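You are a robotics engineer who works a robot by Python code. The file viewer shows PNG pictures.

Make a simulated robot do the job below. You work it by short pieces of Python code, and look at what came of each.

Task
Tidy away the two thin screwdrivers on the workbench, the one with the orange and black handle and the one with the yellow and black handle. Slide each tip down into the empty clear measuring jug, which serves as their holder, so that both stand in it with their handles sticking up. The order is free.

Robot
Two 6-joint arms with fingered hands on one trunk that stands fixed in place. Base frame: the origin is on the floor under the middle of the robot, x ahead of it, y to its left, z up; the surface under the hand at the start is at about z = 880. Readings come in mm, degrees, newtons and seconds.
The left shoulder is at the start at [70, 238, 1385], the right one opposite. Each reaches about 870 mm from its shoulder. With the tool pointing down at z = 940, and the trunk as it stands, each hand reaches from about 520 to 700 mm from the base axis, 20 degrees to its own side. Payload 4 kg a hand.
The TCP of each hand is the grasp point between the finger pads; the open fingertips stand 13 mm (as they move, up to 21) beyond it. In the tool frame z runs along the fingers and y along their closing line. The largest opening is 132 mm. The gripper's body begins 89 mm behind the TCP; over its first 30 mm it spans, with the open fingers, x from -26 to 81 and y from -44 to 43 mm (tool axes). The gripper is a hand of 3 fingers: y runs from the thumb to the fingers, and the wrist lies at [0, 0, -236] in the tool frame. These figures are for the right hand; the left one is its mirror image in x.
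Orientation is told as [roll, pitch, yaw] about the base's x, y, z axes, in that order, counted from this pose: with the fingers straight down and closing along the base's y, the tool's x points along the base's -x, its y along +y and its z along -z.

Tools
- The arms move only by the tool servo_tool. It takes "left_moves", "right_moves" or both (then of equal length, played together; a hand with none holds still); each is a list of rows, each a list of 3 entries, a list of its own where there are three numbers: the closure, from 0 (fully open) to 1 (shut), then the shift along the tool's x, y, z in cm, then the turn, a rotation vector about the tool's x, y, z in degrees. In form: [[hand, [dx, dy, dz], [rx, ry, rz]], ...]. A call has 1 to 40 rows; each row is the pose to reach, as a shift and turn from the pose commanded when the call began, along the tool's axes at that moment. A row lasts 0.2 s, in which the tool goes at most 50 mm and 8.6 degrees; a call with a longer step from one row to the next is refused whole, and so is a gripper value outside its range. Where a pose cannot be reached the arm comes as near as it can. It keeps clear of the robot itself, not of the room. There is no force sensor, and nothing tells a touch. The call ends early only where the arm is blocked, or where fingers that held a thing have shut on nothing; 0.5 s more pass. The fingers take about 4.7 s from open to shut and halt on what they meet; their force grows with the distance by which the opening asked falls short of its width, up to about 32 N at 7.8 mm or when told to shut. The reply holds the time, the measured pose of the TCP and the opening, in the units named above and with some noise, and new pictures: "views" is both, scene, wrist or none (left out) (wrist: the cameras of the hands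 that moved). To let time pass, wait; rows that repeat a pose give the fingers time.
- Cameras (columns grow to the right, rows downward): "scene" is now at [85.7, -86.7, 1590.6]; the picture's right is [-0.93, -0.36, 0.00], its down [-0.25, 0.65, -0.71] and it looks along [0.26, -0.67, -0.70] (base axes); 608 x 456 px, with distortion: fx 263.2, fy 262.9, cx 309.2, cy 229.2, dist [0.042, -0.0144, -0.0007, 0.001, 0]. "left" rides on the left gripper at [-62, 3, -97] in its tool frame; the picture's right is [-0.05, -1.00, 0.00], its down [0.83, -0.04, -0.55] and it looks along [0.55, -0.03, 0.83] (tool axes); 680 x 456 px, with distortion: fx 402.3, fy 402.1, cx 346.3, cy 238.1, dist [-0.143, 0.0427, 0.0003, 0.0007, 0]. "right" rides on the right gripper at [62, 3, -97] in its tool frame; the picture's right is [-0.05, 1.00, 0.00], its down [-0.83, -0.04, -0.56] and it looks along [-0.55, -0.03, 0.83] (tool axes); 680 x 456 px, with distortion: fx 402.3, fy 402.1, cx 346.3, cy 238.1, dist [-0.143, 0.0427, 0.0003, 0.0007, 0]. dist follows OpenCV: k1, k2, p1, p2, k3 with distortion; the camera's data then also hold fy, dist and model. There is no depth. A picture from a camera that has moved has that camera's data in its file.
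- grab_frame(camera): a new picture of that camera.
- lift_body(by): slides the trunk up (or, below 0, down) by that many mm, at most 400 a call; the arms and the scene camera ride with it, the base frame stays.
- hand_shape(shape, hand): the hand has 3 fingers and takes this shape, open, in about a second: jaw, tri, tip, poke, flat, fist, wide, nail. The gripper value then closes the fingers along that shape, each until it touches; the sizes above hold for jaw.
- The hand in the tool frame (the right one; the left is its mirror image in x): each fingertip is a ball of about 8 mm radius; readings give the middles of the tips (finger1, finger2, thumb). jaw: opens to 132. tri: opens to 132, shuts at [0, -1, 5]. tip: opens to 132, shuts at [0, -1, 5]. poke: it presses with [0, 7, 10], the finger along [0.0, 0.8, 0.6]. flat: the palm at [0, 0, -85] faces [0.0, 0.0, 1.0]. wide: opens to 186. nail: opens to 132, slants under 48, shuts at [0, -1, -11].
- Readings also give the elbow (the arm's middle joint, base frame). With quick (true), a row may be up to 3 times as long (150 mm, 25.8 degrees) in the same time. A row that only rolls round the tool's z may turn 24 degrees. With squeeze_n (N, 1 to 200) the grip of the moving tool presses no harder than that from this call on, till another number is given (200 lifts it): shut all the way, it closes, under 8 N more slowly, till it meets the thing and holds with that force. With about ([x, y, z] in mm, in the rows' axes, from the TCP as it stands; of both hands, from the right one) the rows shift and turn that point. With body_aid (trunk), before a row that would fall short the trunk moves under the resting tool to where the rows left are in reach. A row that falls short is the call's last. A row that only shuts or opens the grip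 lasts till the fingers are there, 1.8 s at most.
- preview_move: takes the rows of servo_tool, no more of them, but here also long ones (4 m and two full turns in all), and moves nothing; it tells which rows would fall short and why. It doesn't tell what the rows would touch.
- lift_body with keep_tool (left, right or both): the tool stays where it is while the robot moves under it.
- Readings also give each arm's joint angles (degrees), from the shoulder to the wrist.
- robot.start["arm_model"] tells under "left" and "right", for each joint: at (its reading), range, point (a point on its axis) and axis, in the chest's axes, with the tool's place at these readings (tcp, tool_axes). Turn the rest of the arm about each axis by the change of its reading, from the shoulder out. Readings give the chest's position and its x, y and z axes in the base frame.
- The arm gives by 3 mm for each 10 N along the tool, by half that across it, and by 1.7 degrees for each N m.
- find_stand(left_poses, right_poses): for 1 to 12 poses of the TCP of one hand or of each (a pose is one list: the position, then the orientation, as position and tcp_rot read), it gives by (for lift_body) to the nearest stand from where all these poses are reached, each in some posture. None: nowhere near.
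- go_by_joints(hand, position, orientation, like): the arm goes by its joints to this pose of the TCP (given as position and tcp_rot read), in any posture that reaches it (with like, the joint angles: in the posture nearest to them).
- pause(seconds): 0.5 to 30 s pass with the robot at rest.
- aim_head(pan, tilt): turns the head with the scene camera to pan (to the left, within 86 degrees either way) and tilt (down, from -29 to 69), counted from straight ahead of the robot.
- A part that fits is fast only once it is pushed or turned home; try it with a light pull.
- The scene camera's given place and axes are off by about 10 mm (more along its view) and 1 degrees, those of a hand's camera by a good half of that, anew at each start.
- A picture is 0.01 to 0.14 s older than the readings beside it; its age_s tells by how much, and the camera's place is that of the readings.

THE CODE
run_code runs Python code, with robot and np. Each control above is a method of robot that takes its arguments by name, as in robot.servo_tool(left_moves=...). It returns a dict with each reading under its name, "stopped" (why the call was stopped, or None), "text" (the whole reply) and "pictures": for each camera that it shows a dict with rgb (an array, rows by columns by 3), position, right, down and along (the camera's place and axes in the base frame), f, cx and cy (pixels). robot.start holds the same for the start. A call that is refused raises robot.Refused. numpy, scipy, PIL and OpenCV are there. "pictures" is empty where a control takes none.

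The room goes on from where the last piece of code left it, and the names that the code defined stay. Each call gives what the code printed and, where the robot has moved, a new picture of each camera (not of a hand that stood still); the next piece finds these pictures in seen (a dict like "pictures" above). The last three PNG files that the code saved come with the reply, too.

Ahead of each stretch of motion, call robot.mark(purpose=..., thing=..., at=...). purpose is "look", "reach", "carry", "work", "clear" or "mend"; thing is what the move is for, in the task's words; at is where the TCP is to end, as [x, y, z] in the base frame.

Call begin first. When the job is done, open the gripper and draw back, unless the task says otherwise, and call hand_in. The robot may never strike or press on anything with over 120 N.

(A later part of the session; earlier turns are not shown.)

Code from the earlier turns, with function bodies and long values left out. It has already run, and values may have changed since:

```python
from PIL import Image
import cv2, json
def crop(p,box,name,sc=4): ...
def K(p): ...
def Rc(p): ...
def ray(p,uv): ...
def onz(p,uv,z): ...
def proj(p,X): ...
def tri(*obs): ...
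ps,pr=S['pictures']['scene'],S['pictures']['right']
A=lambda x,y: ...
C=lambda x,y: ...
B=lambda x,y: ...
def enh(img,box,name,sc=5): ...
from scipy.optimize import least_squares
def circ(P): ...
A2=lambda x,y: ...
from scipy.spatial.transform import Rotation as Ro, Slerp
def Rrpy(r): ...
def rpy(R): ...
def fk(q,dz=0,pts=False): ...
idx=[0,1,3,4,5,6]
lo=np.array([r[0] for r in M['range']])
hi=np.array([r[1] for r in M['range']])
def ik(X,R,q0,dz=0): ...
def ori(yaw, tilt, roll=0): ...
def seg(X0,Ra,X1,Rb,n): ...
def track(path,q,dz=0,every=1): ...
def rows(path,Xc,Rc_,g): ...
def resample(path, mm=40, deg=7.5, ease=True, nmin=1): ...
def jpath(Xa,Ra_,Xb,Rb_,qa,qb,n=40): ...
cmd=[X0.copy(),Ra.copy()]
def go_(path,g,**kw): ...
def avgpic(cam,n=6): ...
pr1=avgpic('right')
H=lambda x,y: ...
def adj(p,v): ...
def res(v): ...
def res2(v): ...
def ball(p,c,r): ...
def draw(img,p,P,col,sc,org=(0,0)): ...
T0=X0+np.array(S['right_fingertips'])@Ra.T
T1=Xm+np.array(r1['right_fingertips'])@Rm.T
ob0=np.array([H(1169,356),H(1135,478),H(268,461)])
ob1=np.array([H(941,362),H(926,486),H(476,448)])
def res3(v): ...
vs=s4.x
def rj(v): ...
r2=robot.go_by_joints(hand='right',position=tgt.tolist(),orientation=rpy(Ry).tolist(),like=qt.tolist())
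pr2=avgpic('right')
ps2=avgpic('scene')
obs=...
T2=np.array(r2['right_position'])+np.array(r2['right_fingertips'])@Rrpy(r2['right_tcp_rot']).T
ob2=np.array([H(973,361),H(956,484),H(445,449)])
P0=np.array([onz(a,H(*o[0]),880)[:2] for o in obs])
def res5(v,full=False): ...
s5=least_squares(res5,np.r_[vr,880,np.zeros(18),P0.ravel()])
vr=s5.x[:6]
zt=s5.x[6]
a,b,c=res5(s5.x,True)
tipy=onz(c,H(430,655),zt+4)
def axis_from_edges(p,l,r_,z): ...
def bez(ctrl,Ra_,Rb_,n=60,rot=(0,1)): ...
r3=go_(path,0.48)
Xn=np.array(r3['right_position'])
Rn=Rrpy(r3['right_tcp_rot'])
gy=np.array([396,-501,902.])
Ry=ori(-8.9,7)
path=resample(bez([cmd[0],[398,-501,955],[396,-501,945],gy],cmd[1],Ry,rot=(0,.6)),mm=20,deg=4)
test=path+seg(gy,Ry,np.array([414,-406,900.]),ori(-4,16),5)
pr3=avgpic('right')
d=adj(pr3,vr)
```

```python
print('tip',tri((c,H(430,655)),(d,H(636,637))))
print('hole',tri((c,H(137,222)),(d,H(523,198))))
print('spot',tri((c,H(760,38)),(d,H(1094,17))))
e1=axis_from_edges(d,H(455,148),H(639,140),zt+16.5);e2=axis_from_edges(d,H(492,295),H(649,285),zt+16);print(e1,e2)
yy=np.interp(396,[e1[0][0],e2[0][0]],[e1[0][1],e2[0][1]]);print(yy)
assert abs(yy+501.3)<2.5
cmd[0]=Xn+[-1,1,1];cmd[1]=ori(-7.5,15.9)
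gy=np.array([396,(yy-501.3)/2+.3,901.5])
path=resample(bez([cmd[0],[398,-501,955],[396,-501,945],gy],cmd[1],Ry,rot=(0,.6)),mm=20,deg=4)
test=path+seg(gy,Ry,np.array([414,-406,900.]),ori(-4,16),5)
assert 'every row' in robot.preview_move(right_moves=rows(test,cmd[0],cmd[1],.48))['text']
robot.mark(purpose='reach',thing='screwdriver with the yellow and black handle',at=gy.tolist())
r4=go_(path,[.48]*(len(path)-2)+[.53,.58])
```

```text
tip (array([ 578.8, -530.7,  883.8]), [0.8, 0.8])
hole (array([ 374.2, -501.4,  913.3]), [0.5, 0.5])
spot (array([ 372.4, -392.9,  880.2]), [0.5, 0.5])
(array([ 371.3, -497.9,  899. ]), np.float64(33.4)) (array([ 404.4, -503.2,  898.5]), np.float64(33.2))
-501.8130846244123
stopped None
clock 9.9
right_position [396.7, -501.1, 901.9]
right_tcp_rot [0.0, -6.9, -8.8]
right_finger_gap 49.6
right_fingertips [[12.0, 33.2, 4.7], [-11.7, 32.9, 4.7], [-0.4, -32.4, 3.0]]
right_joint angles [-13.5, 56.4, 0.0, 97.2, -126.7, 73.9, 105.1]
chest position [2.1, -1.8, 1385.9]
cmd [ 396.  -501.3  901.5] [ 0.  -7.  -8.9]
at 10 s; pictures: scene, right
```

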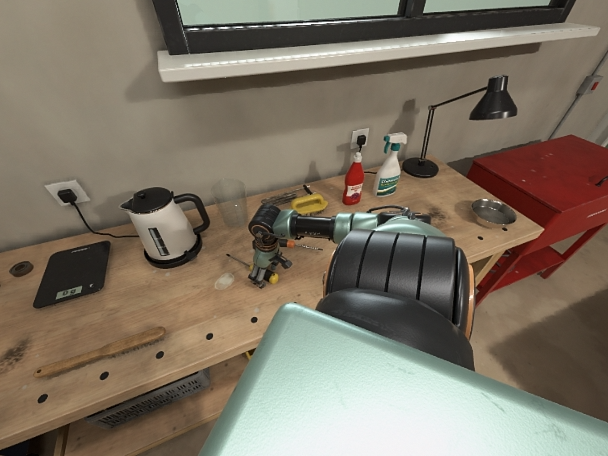

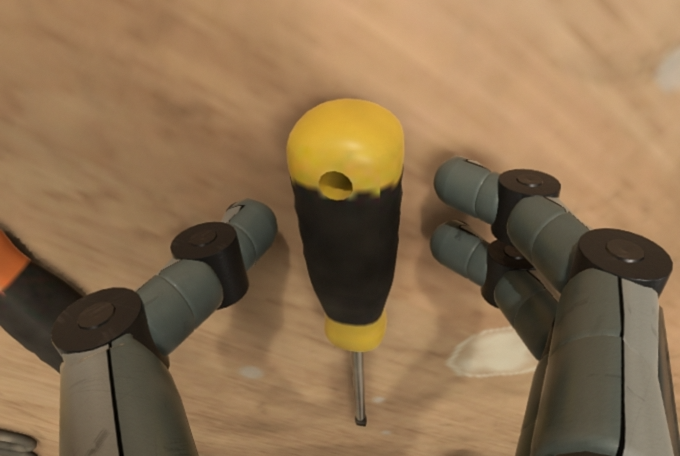

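```python
e=adj(seen['right'],vr)
print('hole',tri((c,H(137,222)),(d,H(523,198)),(e,(336,185))))
print('tip',tri((c,H(430,655)),(d,H(636,637)),(e,(361,425))))
robot.mark(purpose='reach',thing='screwdriver with the yellow and black handle',at=[396,-501.3,899])
g2=gy+[0,0,-2.5]
r5=go_([(g2,Ry),(g2,Ry)],[.62,1.0],squeeze_n=20)
```

```text
hole (array([ 374.5, -502. ,  912.4]), [0.6, 0.4, 0.3])
tip (array([ 578.1, -530.5,  884.5]), [0.6, 1.0, 0.5])
stopped None
clock 11.6
right_position [395.8, -502.3, 899.4]
right_tcp_rot [-0.1, -6.9, -8.8]
right_finger_gap 29.2
right_fingertips [[10.8, 20.9, 5.4], [-12.9, 21.1, 5.6], [-0.2, -23.1, 2.7]]
right_joint angles [-13.4, 56.0, 0.0, 96.7, -126.9, 73.7, 104.7]
chest position [2.1, -1.9, 1385.9]
cmd [ 396.  -501.3  899. ] [ 0.  -7.  -8.9]
at 12 s; pictures: scene, right
```

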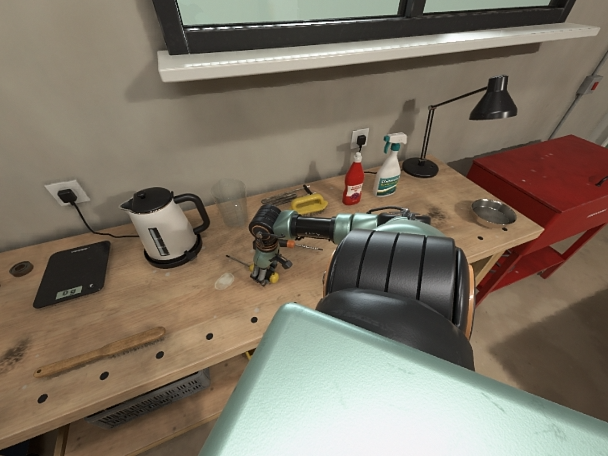

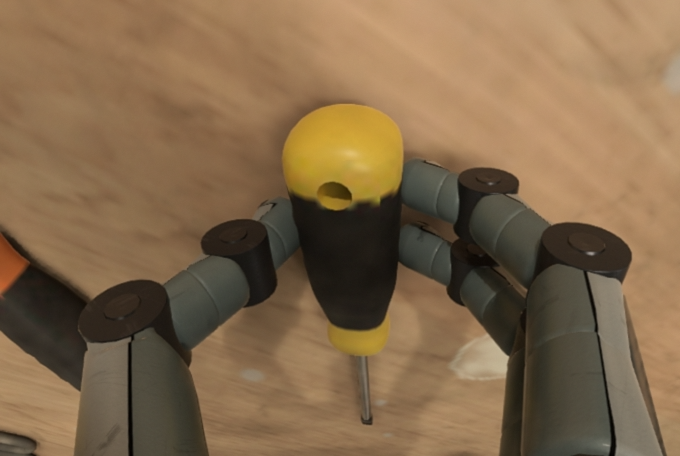

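```python
def pose(r): return np.array(r['right_position']),Rrpy(r['right_tcp_rot'])
def on_sphere(p,uv,c,L):
    o,d=ray(p,uv);m=o-c;bq=m@d;return o+d*(-bq+np.sqrt(bq*bq-m@m+L*L))
X5,R5=pose(r5);e=adj(seen['right'],vr)
Ly=np.linalg.norm(np.array([578.1,-530.5,884.5])-X5)
tipT=R5.T@(on_sphere(e,(367,425),X5,Ly)-X5);print(Ly,tipT)
sc=adj(ps2,vs)
W0=onz(a,(160,290),882);W1=onz(a,(480,450),882);W2=onz(a,(5,195),882)
u=(W1-W2);u/=np.linalg.norm(u);nw=np.array([-u[1],u[0],0]);print('wall',W0,nw)
wd=lambda X:(X-W0)@nw
o,dd=ray(sc,(157,52));Pb=o-dd*wd(o)/(dd@nw);Pf=onz(sc,(159,70),Pb[2]);o,dd=ray(sc,(163,82));Pl=o+dd*(wd(Pf)-wd(o))/(dd@nw)
print('sill',Pb,Pf,wd(Pf),Pl)
crop(ps2,(140,20,260,100),'a.png',8)
sj=least_squares(rj,[651,-693,48,59,1020]);print('jug',sj.x,'wall dist',wd(np.r_[sj.x[:2],0]))
J=np.array([sj.x[0],sj.x[1],0])
def hold_ori(tipT,heading,lean,leandir,gripT=np.array([0,-1,4.])):
    up=gripT-tipT;up=up/np.linalg.norm(up);z=np.array([0,0,1.]);z=z-up*(z@up);z/=np.linalg.norm(z)
    l,h,dn=np.radians([lean,heading,leandir])
    U=np.array([np.sin(l)*np.cos(dn),np.sin(l)*np.sin(dn),np.cos(l)]);Z=np.array([np.cos(h),np.sin(h),0]);Z=Z-U*(Z@U);Z/=np.linalg.norm(Z)
    return np.array([U,Z,np.cross(U,Z)]).T@np.array([up,z,np.cross(up,z)])
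def dseg(P,A_,B_):
    A_,B_=np.array(A_,float),np.array(B_,float);t=np.clip((P-A_)@(B_-A_)/((B_-A_)@(B_-A_)),0,1);return np.linalg.norm(P-A_-t*(B_-A_))
def dcyl(P,c,r,top):
    h=np.hypot(*(P[:2]-c[:2]))-r;v=P[2]-top;return np.hypot(max(h,0),max(v,0)) if max(h,v)>0 else max(h,v)
def clear(X,R,tipT=None):
    pts=[(np.array(p,float),r) for p,r in [((0,35,0),22),((0,-35,0),12),((0,50,-45),28),((0,-50,-45),14),((0,0,-110),48),((68,3,-105),28),((0,0,-180),48),((0,0,-236),65)]]
    if tipT is not None: pts+=[(tipT*t,r) for t,r in ((1,3),(.7,3),(.4,14),(0,17),(-.15,17))]
    P=[(X+R@p,r) for p,r in pts]
    return dict(kettle=round(min(min(dcyl(p,np.array([745,-478]),88,1120),dseg(p,[669,-569,1070],[672,-566,950])-14,dseg(p,[669,-569,1070],[720,-510,1085])-14)-r for p,r in P)),
      jug=round(min(min(dcyl(p,J,61,1026),dcyl(p,J+[-62,54,0],22,1015))-r for p,r in P)),wall=round(min(wd(p)-r for p,r in P)),
      sill=round(min(np.hypot(max(wd(p)-wd(Pf),0),max(Pl[2]-p[2],0))-r for p,r in P)),table=round(min(p[2]-r-882 for p,r in P[2:])))
def report(path,q,tipT=None):
    for X,R in path:
        q,e_=ik(X,R,q);print(X,'tip',None if tipT is None else X+R@tipT,q[idx].round(),'ERR' if e_>.1 else '','LIM' if ((q<lo)|(q>hi)).any() else '',*clear(X,R,tipT).values())
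    return q
Rab=hold_ori(tipT,-18,14,-5);Xab=J+[-8,2,1055]-Rab@tipT;print(Xab,rpy(Rab))
path=resample(bez([cmd[0],cmd[0]+[25,-5,90],[540,-640,1160],Xab+[-50,5,0],Xab],cmd[1],Rab,rot=(.12,.95)),mm=32,deg=6)
qa=report(path,r5['right_joint angles'],tipT)
print(robot.preview_move(right_moves=rows(path,cmd[0],cmd[1],1))['text'])
```

```text
185.0690141541798 [-181.1    3.3   38.2]
wall [ 734.6 -795.1  882. ] [-0.7  0.7  0. ]
sill [ 799.7 -724.6 1409. ] [ 666.1 -595.8 1409. ] 185.4997261691281 [ 666.4 -595.5 1384.9]
jug [ 652.6 -698.3   49.    59.9 1026.4] wall dist 125.93244807253163
[ 685.3 -699.9 1235.5] [  4.8  65.6 165.8]
[ 399.3 -502.5  909.6] tip [ 581.9 -527.7  893.7] [ -13.   57.   97. -126.   74.  105.]   79 92 291 307 7
[ 407.1 -507.2  929.8] tip [ 589.7 -532.5  914. ] [ -12.   60.   98. -123.   76.  106.]   74 87 282 287 27
[ 417.5 -515.2  952.5] tip [ 600.8 -535.2  936.1] [  -9.   61.   98. -122.   79.  104.]   62 85 272 265 50
[ 424.3 -520.8  965.8] tip [ 608.4 -526.5  947.2] [  -6.   60.   98. -126.   83.  100.]   54 94 272 255 62
[ 431.6 -527.   979.2] tip [ 615.2 -518.5  957.5] [  -3.   59.   99. -130.   87.   95.]   45 102 272 246 73
[ 439.4 -533.8  992.7] tip [ 621.3 -511.4  967.3] [   0.   57.   99. -134.   91.   89.]   37 103 273 237 82
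[ 447.6 -541.  1006.5] tip [ 626.7 -505.2  976.3] [   3.   56.   99. -138.   94.   83.]   30 102 273 229 91
[ 456.3 -548.7 1020.2] tip [ 631.3 -500.   984.7] [   6.   55.   99. -142.   97.   77.]   25 96 273 222 100
[ 465.3 -556.7 1034. ] tip [ 635.1 -495.9  992.5] [   8.   53.   99. -146.   98.   70.]   20 90 273 215 107
[ 474.7 -565.  1047.7] tip [ 638.2 -492.8  999.5] [  10.   52.   99. -150.  100.   63.]   17 84 273 208 115
[ 484.3 -573.4 1061.3] tip [ 640.4 -491.  1005.9] [  12.   51.   98. -153.  100.   57.]   14 80 272 202 121
[ 494.1 -581.9 1074.7] tip [ 642.  -490.3 1011.6] [  14.   51.   98. -156.  100.   50.]   13 77 272 196 127
[ 504.1 -590.5 1087.8] tip [ 642.9 -490.8 1016.7] [  16.   50.   98. -159.   99.   44.]   12 75 266 191 132
[ 514.2 -599.  1100.6] tip [ 643.2 -492.6 1021.2] [  17.   50.   97. -162.   98.   37.]   12 74 253 186 136
[ 524.4 -607.4 1113. ] tip [ 642.9 -495.7 1025.2] [  18.   50.   97. -164.   96.   31.]   13 74 241 181 140
[ 534.6 -615.7 1125. ] tip [ 642.1 -500.  1028.6] [  19.   50.   96. -166.   94.   25.]  LIM 14 76 229 176 144
[ 544.8 -623.8 1136.6] tip [ 640.9 -505.6 1031.6] [  20.   50.   95. -167.   92.   19.]  LIM 17 78 218 166 147
[ 555.  -631.7 1147.7] tip [ 639.4 -512.4 1034.1] [  21.   51.   95. -167.   89.   13.]  LIM 20 81 207 148 149
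[ 565.2 -639.2 1158.2] tip [ 637.7 -520.4 1036.3] [  21.   51.   94. -168.   85.    8.]  LIM 24 85 196 132 151
[ 575.2 -646.5 1168.2] tip [ 635.8 -529.6 1038.1] [  21.   52.   93. -167.   82.    2.]  LIM 30 85 186 116 153
[ 585.1 -653.4 1177.6] tip [ 633.9 -539.9 1039.8] [  22.   53.   92. -167.   78.   -3.]  LIM 29 82 177 101 155
[ 594.8 -659.8 1186.3] tip [ 632.  -551.2 1041.2] [  22.   54.   91. -166.   74.   -9.]  LIM 24 79 168 87 156
[ 604.3 -665.9 1194.4] tip [ 630.3 -563.5 1042.5] [  22.   54.   89. -165.   70.  -15.]  LIM 23 70 159 74 157
[ 613.5 -671.5 1201.8] tip [ 628.8 -576.7 1043.7] [  23.   55.   88. -163.   66.  -21.]   25 60 148 62 159
[ 622.5 -676.7 1208.5] tip [ 627.6 -590.5 1044.8] [  23.   56.   86. -161.   62.  -27.]   30 49 138 51 160
[ 631.3 -681.3 1214.5] tip [ 626.9 -605.1 1045.9] [  24.   57.   84. -159.   58.  -35.]   39 38 128 42 161
[ 639.7 -685.5 1219.7] tip [ 626.6 -620.2 1047.1] [  25.   57.   82. -155.   54.  -42.]   50 27 119 34 162
[ 647.7 -689.1 1224.2] tip [ 626.9 -635.6 1048.3] [  26.   57.   79. -152.   51.  -51.]   62 20 110 28 163
[ 655.5 -692.2 1228. ] tip [ 627.9 -651.3 1049.6] [  27.   57.   77. -147.   48.  -61.]   76 21 99 23 165
[ 662.8 -694.8 1231. ] tip [ 629.5 -667.2 1051. ] [  29.   57.   74. -142.   45.  -72.]   89 22 89 20 166
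[ 669.8 -696.9 1233.2] tip [ 631.8 -683.  1052.6] [  31.   57.   70. -137.   43.  -83.]   103 24 80 18 168
[ 674.4 -698.1 1234.3] tip [ 633.9 -694.  1053.8] [  32.   56.   68. -132.   43.  -92.]   113 25 74 17 169
[ 685.3 -699.9 1235.5] tip [ 644.6 -696.3 1055. ] [  36.   54.   64. -133.   43.  -96.]   113 26 65 16 170
right hand would fall short: row 17, 18, 19, 20, 21, 22 (row 17: joint 4 at its end (1 is at the shoulder); short by 18.0 mm and 6.0 degrees; another posture of the arm reaches the last pose; with body_aid the robot looks for a place from which the rows are in reach)
right fingertips at the last pose, as now bent (base frame): [[689.0, -722.0, 1245.0], [679.0, -720.0, 1224.0], [696.0, -679.0, 1234.0]]
at 12 s; pictures: scene, a.png
```

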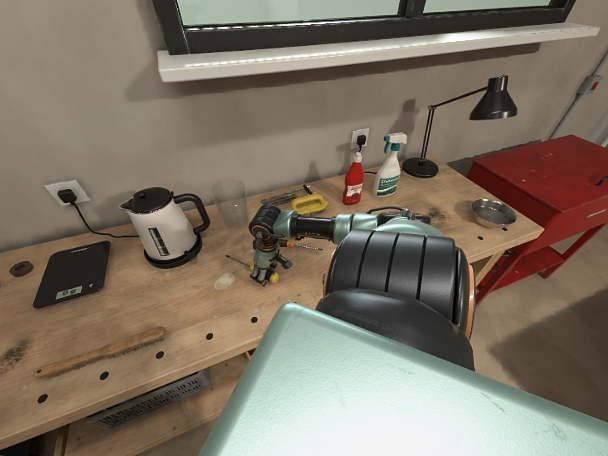

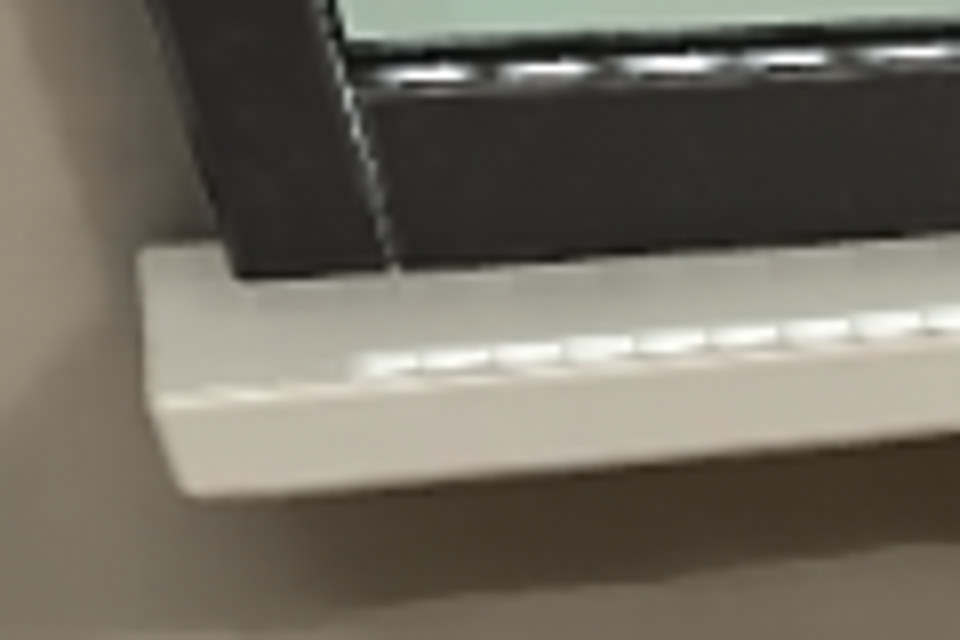

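```python
Rab=hold_ori(tipT,-18,2,-5);Xab=J+[-12,7,1054]-Rab@tipT;print(Xab,rpy(Rab))
qs,_=ik(cmd[0],cmd[1],r5['right_joint angles']);qe,_=ik(Xab,Rab,qa)
def bz(ctrl,t):
    from scipy.special import comb
    ctrl=np.array(ctrl,float);m=len(ctrl)-1
    return sum(comb(m,k)*t**k*(1-t)**(m-k)*ctrl[k] for k in range(m+1))
t0=cmd[0]+cmd[1]@tipT;t1=Xab+Rab@tipT
ctrl=[t0,t0+[0,0,70],[535,-490,1010],[560,-600,1075],t1]
dense=[]
for t in np.linspace(0,1,100):
    s_=np.clip((t-.06)/.88,0,1);s_=.5*s_+.5*s_*s_*(3-2*s_)
    R=fk(qs+(qe-qs)*s_)[1];dense.append((bz(ctrl,t)-R@tipT,R))
path=resample(dense,mm=35,deg=7.8)
_=report(path,qs,tipT)
print(len(path),robot.preview_move(right_moves=rows(path,cmd[0],cmd[1],1))['text'])
```

```text
[ 643.  -691.6 1239.1] [ -4.   77.3 157.8]
[ 395.5 -500.9  911.2] tip [ 578.2 -526.2  895.4] [ -14.   59.   98. -125.   74.  107.]   83 94 294 309 9
[ 392.1 -512.6  920.6] tip [ 576.5 -525.1  910.3] [ -19.   65.  100. -121.   67.  105.]   84 95 296 304 20
[ 389.2 -533.6  926.2] tip [ 574.  -523.8  924.5] [ -27.   75.  100. -115.   55.  101.]   86 97 299 302 27
[ 389.5 -555.1  930.5] tip [ 571.7 -523.1  936.2] [ -41.   90.   98. -107.   37.   99.] ERR  88 98 301 298 31
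[ 392.7 -576.6  935.2] tip [ 569.4 -522.9  946.4] [ -41.   90.   95. -106.   33.   89.] ERR  90 98 303 292 35
[ 398.7 -597.9  941.1] tip [ 567.4 -523.2  955.6] [ -42.   90.   92. -103.   30.   78.] ERR  92 98 304 285 40
[ 407.2 -618.4  948.6] tip [ 565.7 -524.1  964.1] [ -41.   90.   88. -100.   27.   66.] ERR  94 92 305 276 47
[ 417.8 -637.8  958. ] tip [ 564.2 -525.5  972. ] [-41.  90.  85. -96.  24.  54.] ERR  96 85 296 265 57
[ 430.  -655.9  969.7] tip [ 563.  -527.5  979.5] [-40.  90.  82. -91.  22.  42.] ERR  98 78 275 253 69
[ 443.6 -672.1  983.6] tip [ 562.1 -530.   986.7] [-39.  90.  80. -87.  20.  29.] ERR  98 68 255 239 84
[ 458.  -686.4  999.6] tip [ 561.6 -533.1  993.5] [-37.  90.  78. -83.  19.  17.] ERR  97 57 237 225 98
[ 472.8 -698.4 1017.6] tip [ 561.3 -536.8 1000. ] [-35.  90.  76. -80.  18.   7.] ERR  97 47 220 211 111
[ 487.7 -707.9 1037.3] tip [ 561.5 -541.  1006.3] [-32.  90.  75. -78.  17.  -3.] ERR  95 38 205 196 121
[ 502.4 -714.9 1058.4] tip [ 562.  -545.9 1012.3] [-30.  90.  74. -78.  17. -11.] ERR  94 35 193 183 127
[ 516.4 -719.3 1080.5] tip [ 562.9 -551.4 1018.1] [-27.  90.  74. -79.  17. -18.] ERR  92 39 183 170 133
[ 529.7 -721.1 1103.1] tip [ 564.3 -557.6 1023.7] [-25.  90.  74. -82.  16. -23.] ERR  89 42 171 159 139
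[ 541.9 -720.4 1125.7] tip [ 566.2 -564.4 1029. ] [-22.  90.  75. -87.  16. -26.] ERR  87 46 162 149 144
[ 553.2 -717.4 1147.7] tip [ 568.7 -572.1 1034.1] [-20.  90.  76. -93.  15. -28.] ERR  84 53 156 124 149
[ 563.4 -712.3 1168.8] tip [ 571.9 -580.6 1039. ] [ -17.   90.   77. -100.   15.  -28.] ERR  82 47 153 101 154
[ 572.7 -705.5 1188.2] tip [ 575.8 -590.1 1043.5] [ -16.   90.   79. -111.   14.  -25.] ERR  79 42 151 82 159
[ 581.4 -697.5 1205.5] tip [ 580.6 -600.7 1047.7] [ -14.   90.   81. -123.   14.  -20.] ERR  78 37 151 66 163
[ 589.6 -688.8 1220.2] tip [ 586.6 -612.7 1051.5] [ -14.   90.   83. -137.   14.  -13.] ERR  77 35 148 57 166
[ 598.2 -680.3 1231.7] tip [ 594.2 -626.5 1054.7] [ -13.   90.   85. -153.   14.   -5.] ERR  78 37 145 52 170
[ 607.9 -673.  1239.5] tip [ 604.1 -642.8 1057. ] [ -14.   90.   87. -168.   15.    3.] ERR LIM 82 30 141 51 172
[ 621.  -669.3 1242.5] tip [ 618.3 -663.4 1057.5] [ -15.   90.   88. -183.   16.   10.] ERR LIM 91 29 133 51 173
[ 635.2 -682.4 1240.8] tip [ 632.8 -682.1 1055.8] [ -34.  107.   82. -221.   21.   67.]  LIM 102 27 113 41 171
[ 643.  -691.6 1239.1] tip [ 640.6 -691.3 1054. ] [ -39.  112.   79. -227.   22.   80.]  LIM 109 25 101 36 169
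27 right hand would fall short: row 4, 5, 6, 7, 8, 9, 10, 11, 12, 13, 14, 15, 16, 17, 18, 19, 20, 21, 22, 23, 24, 25, 26, 27 (row 4: the arm can't take that pose from this posture; short by 5.0 mm and 1.0 degrees; another posture of the arm reaches the last pose; with body_aid the robot looks for a place from which the rows are in reach)
right fingertips at the last pose, as now bent (base frame): [[644.0, -714.0, 1250.0], [640.0, -712.0, 1226.0], [654.0, -670.0, 1239.0]]
at 12 s; pictures: scene
```

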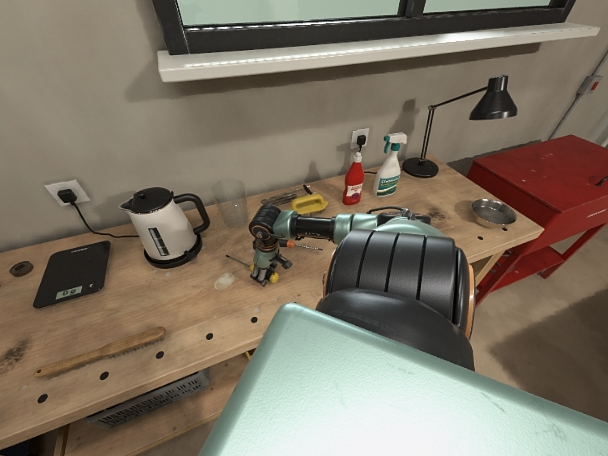

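```python
HP=[(np.array(p,float),r) for p,r in [((0,35,0),22),((0,-35,0),12),((0,50,-45),28),((0,-50,-45),14),((0,0,-110),48),((68,3,-105),28),((0,0,-180),48),((0,0,-236),65)]]
def clearf(X,R,tipT=None):
    pts=list(HP)
    if tipT is not None: pts+=[(tipT*t,r) for t,r in ((1,3),(.7,3),(.4,14),(0,17),(-.15,17))]
    P=[(X+R@p,r) for p,r in pts]
    return np.array([min(min(dcyl(p,np.array([745,-478]),88,1120),dseg(p,[669,-569,1070],[672,-566,950])-14,dseg(p,[669,-569,1070],[720,-510,1085])-14)-r for p,r in P),
      min(min(dcyl(p,J,61,1026),dcyl(p,J+[-62,54,0],22,1015))-r for p,r in P),min(wd(p)-r for p,r in P),
      min(np.hypot(max(wd(p)-wd(Pf),0),max(Pl[2]-p[2],0))-r for p,r in P),min(p[2]-r-882 for p,r in P[2:])])
def q7(v): q=np.zeros(7);q[idx]=v;return q
def plan(qs,qs2,qe,tipT,marg=(50,27,50,40),qe2=None,nfree=3):
    a0,a1,a3=qs[idx],qs2[idx],qe[idx];tail=[a3] if qe2 is None else [qe2[idx],a3]
    init=np.array([a1+(tail[0]-a1)*(k+1)/(nfree+1) for k in range(nfree)])
    ts=np.linspace(0,1,22)
    def ct(v): return np.array([a0,a1,*v.reshape(-1,6),*tail])
    def f(v):
        cc=ct(v);o=list((np.diff(cc,2,axis=0)*.15).ravel());Xs=[]
        for t in ts:
            q=bz(cc,t);X,R=fk(q7(q));cl=clearf(X,R,tipT);Xs.append(np.r_[X,X+R@(tipT if tipT is not None else np.zeros(3))])
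            o+=list(np.maximum(np.array(marg)-cl[:4],0))+[max(min(40,t*200)-cl[4],0) if tipT is not None else 0,3*max(q[1]-71,0),3*max(-157-q[3],0),3*max(25-q[4],0),3*max(q[4]-108,0)]
        return np.r_[o,(np.diff(Xs,axis=0)*.1).ravel()]
    r=least_squares(f,init.ravel(),max_nfev=30,diff_step=1e-4);cc=ct(r.x)
    return [fk(q7(bz(cc,t))) for t in np.linspace(0,1,100)]
Rab=hold_ori(tipT,-22,3,-5);Xab=J+[-8,5,1054]-Rab@tipT
qe,e_=ik(Xab,Rab,qa);print(qe,e_,clearf(Xab,Rab,tipT))
qs2,_=ik(cmd[0]+[5,0,65],cmd[1],qs)
dense=plan(qs,qs2,qe,tipT,marg=(50,25,50,33))
path=resample(dense,mm=35,deg=7.9)
_=report(path,qs,tipT)
print(len(path),robot.preview_move(right_moves=rows(path,cmd[0],cmd[1],1))['text'])
```

```text
[  14.4   64.2    0.    78.8 -145.6   25.8  -61.4] 5.506553169191917e-13 [110.   25.   96.7  32.6 169. ]
[ 397.4 -504.6  910.4] tip [ 580.2 -529.2  895.1] [ -14.   58.   98. -125.   74.  106.]   82 90 291 307 8
[ 399.9 -515.9  931.1] tip [ 583.6 -532.4  915.8] [ -14.   63.   99. -123.   74.  105.]   79 87 286 290 29
[ 405.2 -535.8  951.3] tip [ 589.5 -532.9  934.7] [ -14.   66.   99. -123.   74.  100.]   73 86 281 272 49
[ 412.5 -553.9  966.3] tip [ 595.2 -531.3  947.4] [ -13.   68.   99. -125.   75.   93.]   67 88 278 259 62
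[ 421.3 -570.7  980.2] tip [ 600.2 -528.6  958. ] [ -12.   69.   99. -127.   75.   86.]   62 87 277 247 73
[ 431.5 -586.2  994.1] tip [ 604.2 -525.4  967.3] [ -10.   70.   98. -128.   75.   79.]   58 83 276 236 82
[ 442.6 -600.6 1008.2] tip [ 607.1 -522.   975.8] [  -9.   70.   97. -130.   75.   72.]   54 75 276 225 91
[ 454.7 -613.7 1022.8] tip [ 608.8 -519.   983.7] [  -7.   71.   97. -132.   75.   64.]   51 65 277 214 99
[ 467.4 -625.6 1037.8] tip [ 609.4 -516.6  990.9] [  -6.   71.   96. -134.   74.   57.]   50 55 268 204 106
[ 480.6 -636.3 1053.2] tip [ 609.1 -515.3  997.5] [  -4.   71.   95. -136.   73.   49.]   50 47 252 195 113
[ 494.2 -645.9 1069. ] tip [ 608.  -515.4 1003.6] [  -2.   71.   94. -137.   71.   42.]   51 43 237 186 119
[ 508.  -654.3 1085. ] tip [ 606.4 -517.1 1009.2] [  -0.   71.   94. -139.   69.   34.]   53 43 223 177 124
[ 521.9 -661.7 1101.3] tip [ 604.6 -520.7 1014.4] [   1.   71.   93. -140.   67.   26.]   56 46 210 169 129
[ 535.8 -668.  1117.6] tip [ 602.8 -526.3 1019.2] [   3.   71.   92. -141.   65.   19.]   59 53 198 161 134
[ 549.6 -673.4 1133.9] tip [ 601.5 -534.1 1023.6] [   4.   71.   91. -143.   63.   11.]   60 59 188 140 139
[ 563.1 -677.8 1150. ] tip [ 600.9 -544.  1027.8] [   6.   71.   90. -143.   60.    3.]   56 59 178 120 143
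[ 576.3 -681.5 1165.7] tip [ 601.3 -556.1 1031.8] [   7.   70.   90. -144.   57.   -4.]   53 61 166 100 147
[ 589.1 -684.3 1180.8] tip [ 603.  -570.3 1035.7] [   9.   70.   88. -145.   53.  -12.]   50 54 155 82 151
[ 601.4 -686.5 1195.1] tip [ 606.2 -586.5 1039.5] [  10.   69.   87. -145.   50.  -20.]   49 42 145 66 155
[ 613.  -688.2 1208.3] tip [ 610.9 -604.5 1043.3] [  11.   69.   86. -146.   46.  -28.]   52 33 136 53 158
[ 623.9 -689.5 1220. ] tip [ 617.4 -624.2 1047. ] [  12.   68.   85. -146.   41.  -36.]   59 27 127 42 162
[ 633.8 -690.7 1229.5] tip [ 625.3 -645.4 1050.3] [  13.   67.   83. -146.   37.  -44.]   72 21 116 34 165
[ 642.6 -691.9 1236.2] tip [ 634.4 -668.1 1052.8] [  14.   66.   81. -146.   32.  -52.]   88 24 106 31 168
[ 647.9 -692.9 1238.6] tip [ 641.2 -684.7 1053.9] [  14.   65.   80. -146.   28.  -58.]   102 25 100 31 169
[ 650.3 -693.6 1239. ] tip [ 644.6 -693.3 1054. ] [  14.   64.   79. -146.   26.  -61.]   110 25 97 33 169
25 every row is in reach
right fingertips at the last pose, as now bent (base frame): [[650.0, -716.0, 1250.0], [645.0, -713.0, 1226.0], [663.0, -673.0, 1239.0]]
at 12 s; pictures: scene
```

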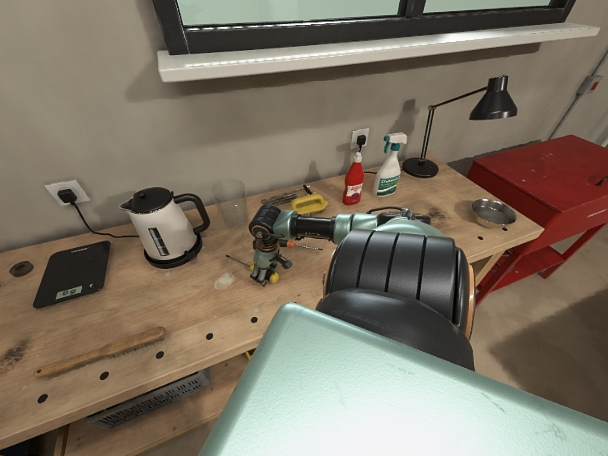

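```python
robot.mark(purpose='carry',thing='screwdriver with the yellow and black handle',at=Xab.round().tolist())
r6=go_(path,1.0)
pr6=avgpic('right');ps6=avgpic('scene')
def jugdraw(p,sc_,box,Jc=None,r0=49,r1=60,zr=1026.4,enhance=False):
    Jc=J if Jc is None else Jc
    c_=p['avg'][box[1]:box[3],box[0]:box[2]].astype(np.float32);c_=cv2.resize(c_,None,fx=sc_,fy=sc_,interpolation=cv2.INTER_CUBIC)
    if enhance: c_=128+(c_-cv2.GaussianBlur(c_,(0,0),12*sc_))*4
    img=np.clip(c_,0,255).astype(np.uint8)
    t=np.radians(np.arange(0,360,15))
    for r,z in ((r0,882),(r1,zr)):
        for uv in (proj(p,np.c_[Jc[0]+r*np.cos(t),Jc[1]+r*np.sin(t),0*t+z])+.5-box[:2])*sc_: cv2.circle(img,tuple(int(x) for x in uv.round()),2,(255,0,0),-1)
    return Image.fromarray(img)
jugdraw(adj(pr6,vr),4,(200,256,520,456),enhance=True).save('a.png')
jugdraw(adj(ps6,vs),5,(150,70,330,250)).save('b.png')
```

```text
stopped None
clock 17.8
right_position [652.2, -693.7, 1239.5]
right_tcp_rot [-1.5, 76.3, 156.2]
right_finger_gap 28.9
right_fingertips [[10.8, 20.9, 5.4], [-12.9, 21.1, 5.6], [-0.2, -23.1, 2.7]]
right_joint angles [13.9, 64.6, 0.0, 79.5, -146.6, 25.9, -59.9]
chest position [2.8, -1.7, 1384.1]
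cmd [ 650.3 -693.6 1239. ] [ -1.9  76.4 155.9]
at 18 s; pictures: scene, right, a.png, b.png
```

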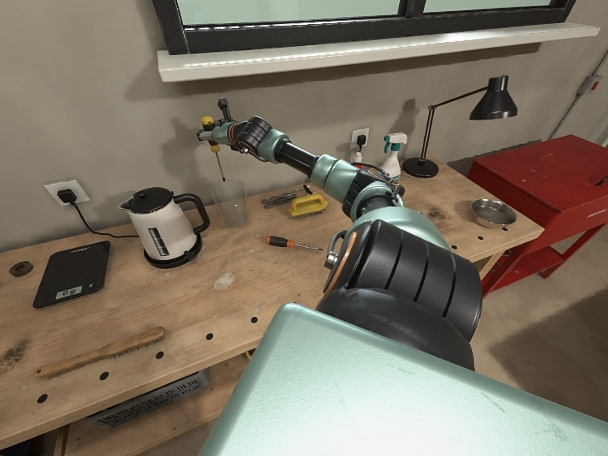

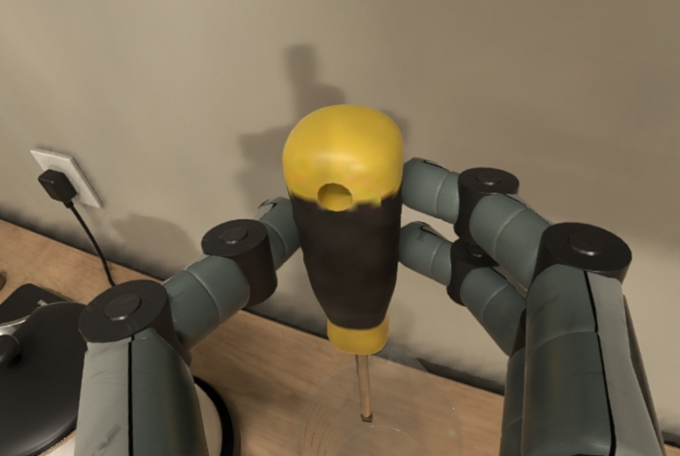

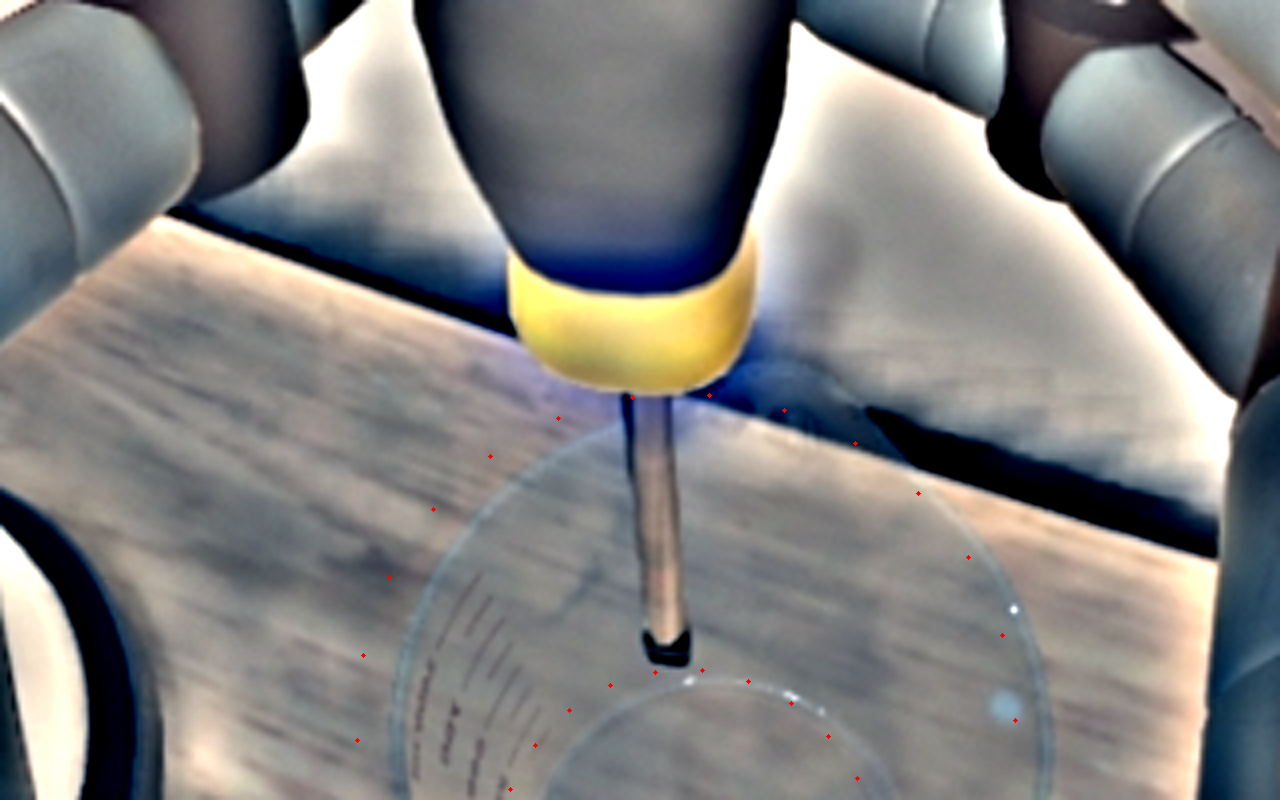

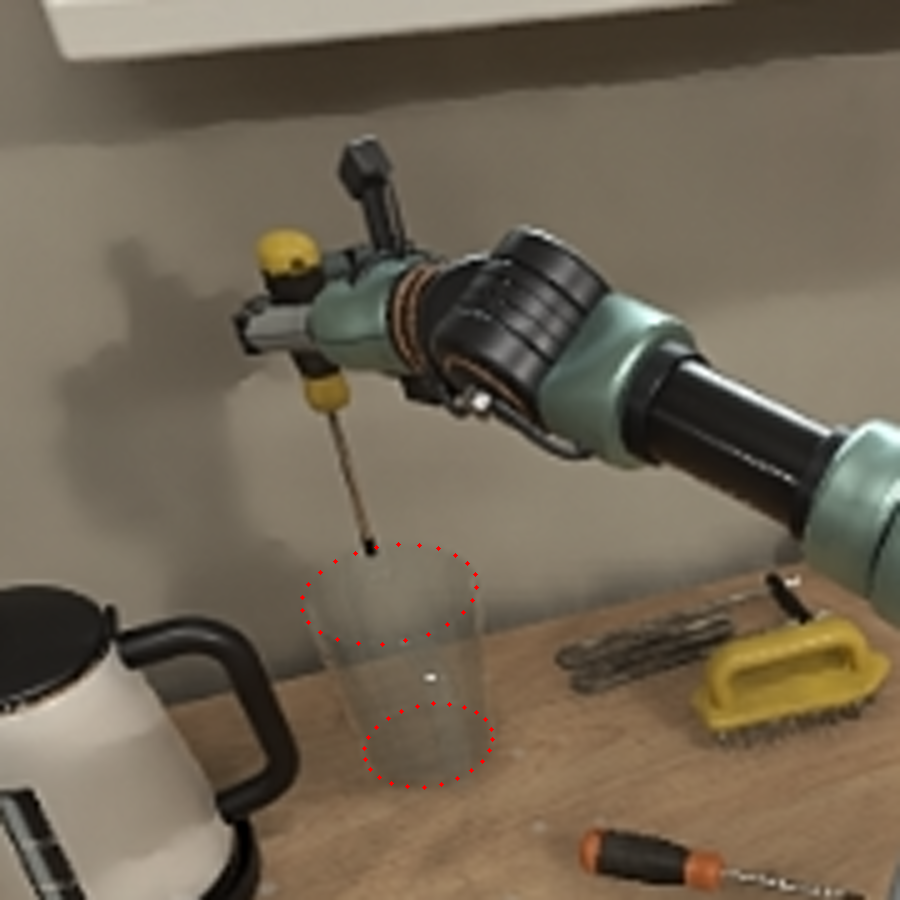

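```python
f6=adj(pr6,vr);D=lambda x,y:(200+x/4-.5,256+y/4-.5)
rim6=[D(*q) for q in [(394,780),(391,700),(425,580),(490,500),(560,448),(960,512),(1022,605),(1052,710),(1050,790)]]
base6=[D(*q) for q in [(548,790),(600,722),(688,681),(790,697),(822,712),(885,785)]]
for z in (1016,1021,1026):print(z,circ([onz(f6,q,z) for q in rim6]))
for z in (883,888):print(z,circ([onz(f6,q,z) for q in base6]))
X6,R6=pose(r6)
tipT=R6.T@(on_sphere(f6,D(668,666),X6,Ly)-X6);print(tipT,X6+R6@tipT)
print(tri((f6,D(668,666)),(adj(ps6,vs),(150+372/5-.5,70+556/5-.5))))
print('spot',onz(f6,D(1005,707),882),onz(a,H(356,435),882))
cj=circ([onz(f6,q,1024) for q in rim6])[0];J=np.array([cj[0],cj[1],0])
def tippath(ctrl,Ra_,Rb_,tipT,rot=(0,1)):
    return [(X-R@tipT,R) for X,R in bez(ctrl,Ra_,Rb_,rot=rot)]
hd=lambda a_:np.array([np.cos(np.radians(a_)),np.sin(np.radians(a_)),0])
Rin=hold_ori(tipT,-20,21,3);tin=J-31*hd(3)+[0,0,890]
t0=cmd[0]+cmd[1]@tipT
path=resample(tippath([t0,J+[-10,0,1000],tin+[6,0,45],tin],cmd[1],Rin,tipT,rot=(.15,1)),mm=22,deg=4)
_=report(path,r6['right_joint angles'],tipT)
print(J,len(path),robot.preview_move(right_moves=rows(path,cmd[0],cmd[1],1))['text'])
```

```text
1016 (array([ 649.8, -704.4,   62. ]), array([-0.2,  0.2,  0.6, -0.4, -0.3,  0.3,  0. ,  0.1, -0.3]))
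1021 (array([ 648.5, -703.7,   61. ]), array([-0.2,  0.2,  0.6, -0.4, -0.3,  0.3,  0. ,  0.1, -0.3]))
1026 (array([ 647.2, -703. ,   60.1]), array([-0.2,  0.2,  0.5, -0.4, -0.3,  0.3,  0. ,  0.1, -0.3]))
883 (array([ 647.5, -705. ,   47.9]), array([ 0. , -0.1,  0.2, -0.4,  0.3, -0. ]))
888 (array([ 646.6, -704.6,   47.3]), array([ 0. , -0.1,  0.2, -0.4,  0.3, -0. ]))
[-180.2    2.7   41.9] [ 649.8 -694.4 1054.4]
(array([ 650.3, -691.8, 1061. ]), [2.9, 2.9])
spot [ 652.  -791.8  882. ] [ 582.  -715.7  882. ]
[ 648.9 -694.6 1232.3] tip [ 647.1 -695.2 1047.2] [  14.   64.   78. -146.   25.  -61.]   112 18 97 39 162
[ 646.2 -696.6 1218.9] tip [ 644.3 -697.2 1033.8] [  12.   64.   78. -147.   23.  -60.]   115 5 98 52 149
[ 648.3 -698.5 1199.7] tip [ 640.4 -699.4 1014.8] [  14.   61.   76. -145.   24.  -66.]   115 -14 95 66 130
[ 652.3 -699.8 1180.4] tip [ 636.5 -701.1  996. ] [  16.   58.   73. -142.   25.  -73.]   110 -33 91 81 111
[ 656.2 -700.7 1161. ] tip [ 632.7 -702.4  977.5] [  18.   56.   70. -141.   27.  -79.]   101 -49 87 97 92
[ 660.1 -701.3 1141.7] tip [ 629.  -703.4  959.3] [  21.   53.   67. -140.   28.  -84.]   86 -45 84 113 74
[ 664.2 -701.5 1122.4] tip [ 625.5 -704.1  941.5] [  23.   51.   63. -140.   29.  -89.]   72 -42 81 130 56
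[ 668.6 -701.6 1103.2] tip [ 622.2 -704.6  924. ] [  26.   48.   59. -140.   30.  -93.]   59 -51 77 147 39
[ 673.5 -701.4 1084.1] tip [ 619.3 -704.8  907.1] [  29.   46.   55. -141.   31.  -97.]   49 -52 74 159 22
[ 677.2 -701.1 1070.8] tip [ 617.6 -704.9  895.6] [  31.   44.   51. -142.   31. -100.]   44 -52 71 163 11
[ 679.2 -700.9 1064.2] tip [ 616.8 -704.9  890. ] [  33.   44.   49. -142.   31. -102.]   42 -52 70 165 5
[ 647.7 -703.3    0. ] 11 every row is in reach
right fingertips at the last pose, as now bent (base frame): [[683.0, -723.0, 1075.0], [670.0, -721.0, 1055.0], [690.0, -680.0, 1060.0]]
at 18 s; pictures: scene
```

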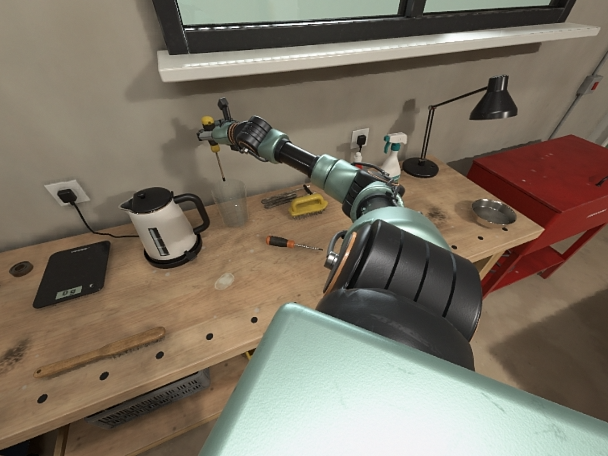

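```python
Rin=hold_ori(tipT,-20,24,3);tin=J-34*hd(3)+[0,0,889]
path=resample(tippath([t0,J+[-10,0,1000],tin+[8,0,45],tin],cmd[1],Rin,tipT,rot=(.1,1)),mm=22,deg=4)
_=report(path[-3:],[29,46,0,55,-141,31,-97],tipT)
assert 'every row' in robot.preview_move(right_moves=rows(path,cmd[0],cmd[1],1))['text']
robot.mark(purpose='carry',thing='screwdriver with the yellow and black handle',at=path[-1][0].round().tolist())
r7=go_(path,1.0)
pr7=avgpic('right');ps7=avgpic('scene')
jugdraw(adj(pr7,vr),3,(150,156,570,456),zr=1024,r0=47.5,enhance=True).save('a.png')
jugdraw(adj(ps7,vs),7,(180,130,310,250),zr=1024,r0=47.5).save('b.png')
```

```text
[ 679.6 -701.  1080.2] tip [ 617. -705.  906.] [  33.   44.   52. -144.   34.  -99.]   46 -52 69 151 21
[ 683.3 -700.7 1066.5] tip [ 614.8 -705.1  894.6] [  35.   43.   48. -145.   34. -102.]   42 -52 67 155 10
[ 685.3 -700.6 1059.6] tip [ 613.8 -705.1  889. ] [  37.   42.   46. -146.   34. -103.]   41 -51 65 157 4
stopped None
clock 20.6
right_position [688.1, -698.3, 1059.4]
right_tcp_rot [15.9, 55.4, 172.4]
right_finger_gap 28.9
right_fingertips [[10.8, 20.9, 5.4], [-12.9, 21.1, 5.6], [-0.2, -23.1, 2.7]]
right_joint angles [35.7, 41.9, 0.0, 47.5, -146.8, 34.3, -101.1]
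chest position [3.1, -1.5, 1384.1]
cmd [ 685.3 -700.6 1059.6] [ 15.7  55.2 172.4]
at 21 s; pictures: scene, right, a.png, b.png
```

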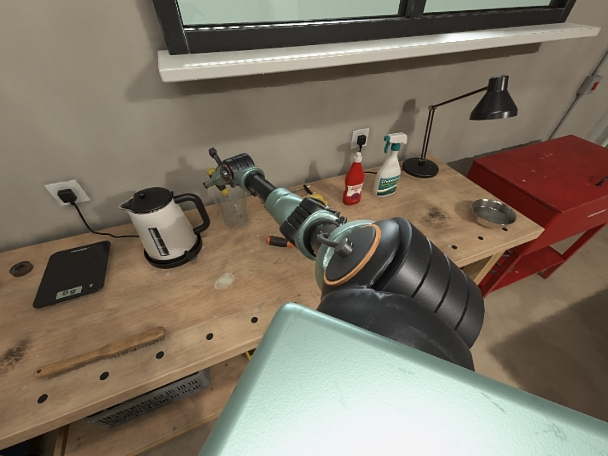

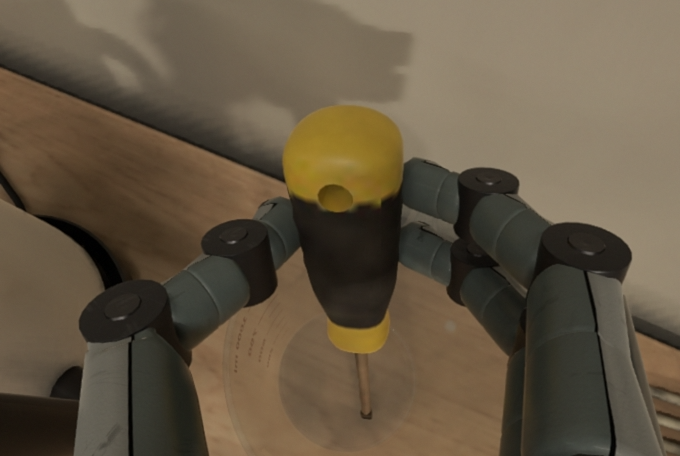

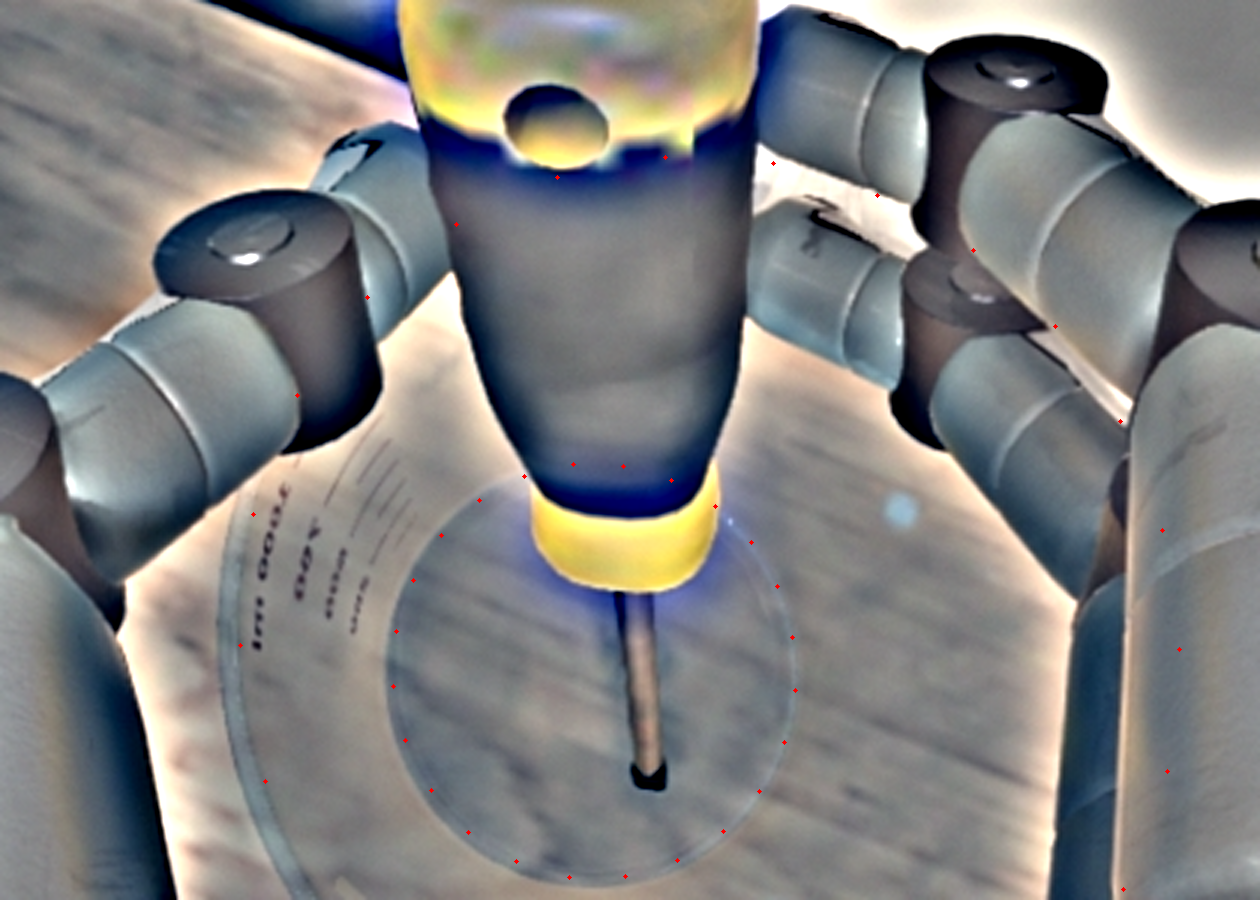

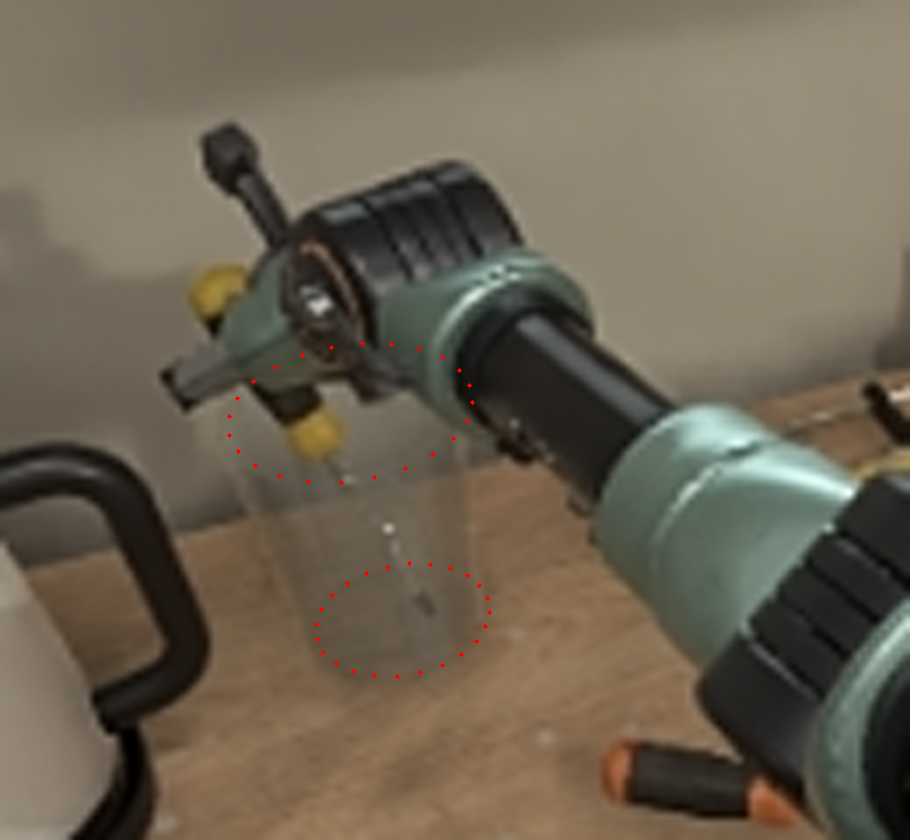

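```python
f7=adj(pr7,vr);X7,R7=pose(r7)
print(on_sphere(f7,(366,419),X7,Ly))
Xr=cmd[0]+[0,0,-2]
robot.mark(purpose='clear',thing='screwdriver with the yellow and black handle',at=Xr.round().tolist())
r8=go_([(Xr,cmd[1]),(Xr,cmd[1])],[1.0,0.48])
pr8=avgpic('right');ps8=avgpic('scene')
jugdraw(adj(ps8,vs),7,(180,130,310,250),zr=1024,r0=47.5).save('b.png')
print('orange',axis_from_edges(a,C(300,612),C(390,580),898),axis_from_edges(a,C(252,505),C(340,470),898),axis_from_edges(a,C(208,378),C(283,352),895),onz(a,C(105,35),885))
print(axis_from_edges(d,H(172,570),H(264,497),898),axis_from_edges(d,H(40,470),H(135,392),898))
```

```text
[ 617.3 -702.5  888.4]
stopped None
clock 22.0
right_position [685.9, -698.7, 1058.4]
right_tcp_rot [15.9, 55.4, 172.4]
right_finger_gap 67.6
right_fingertips [[11.6, 42.5, 5.4], [-11.6, 42.1, 4.5], [0.6, -42.4, 4.0]]
right_joint angles [35.6, 42.0, 0.0, 47.4, -146.6, 34.1, -101.1]
chest position [3.1, -1.3, 1384.1]
cmd [ 685.3 -700.6 1057.6] [ 15.7  55.2 172.4]
orange (array([ 464.5, -635.3,  898. ]), np.float64(33.1)) (array([ 424.5, -643.8,  898. ]), np.float64(31.8)) (array([ 382.7, -652.7,  895. ]), np.float64(25.9)) [ 279.2 -678.2  885. ]
(array([ 468.7, -636.4,  898. ]), np.float64(34.2)) (array([ 420.3, -644.8,  898. ]), np.float64(31.0))
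at 22 s; pictures: scene, right, b.png
```

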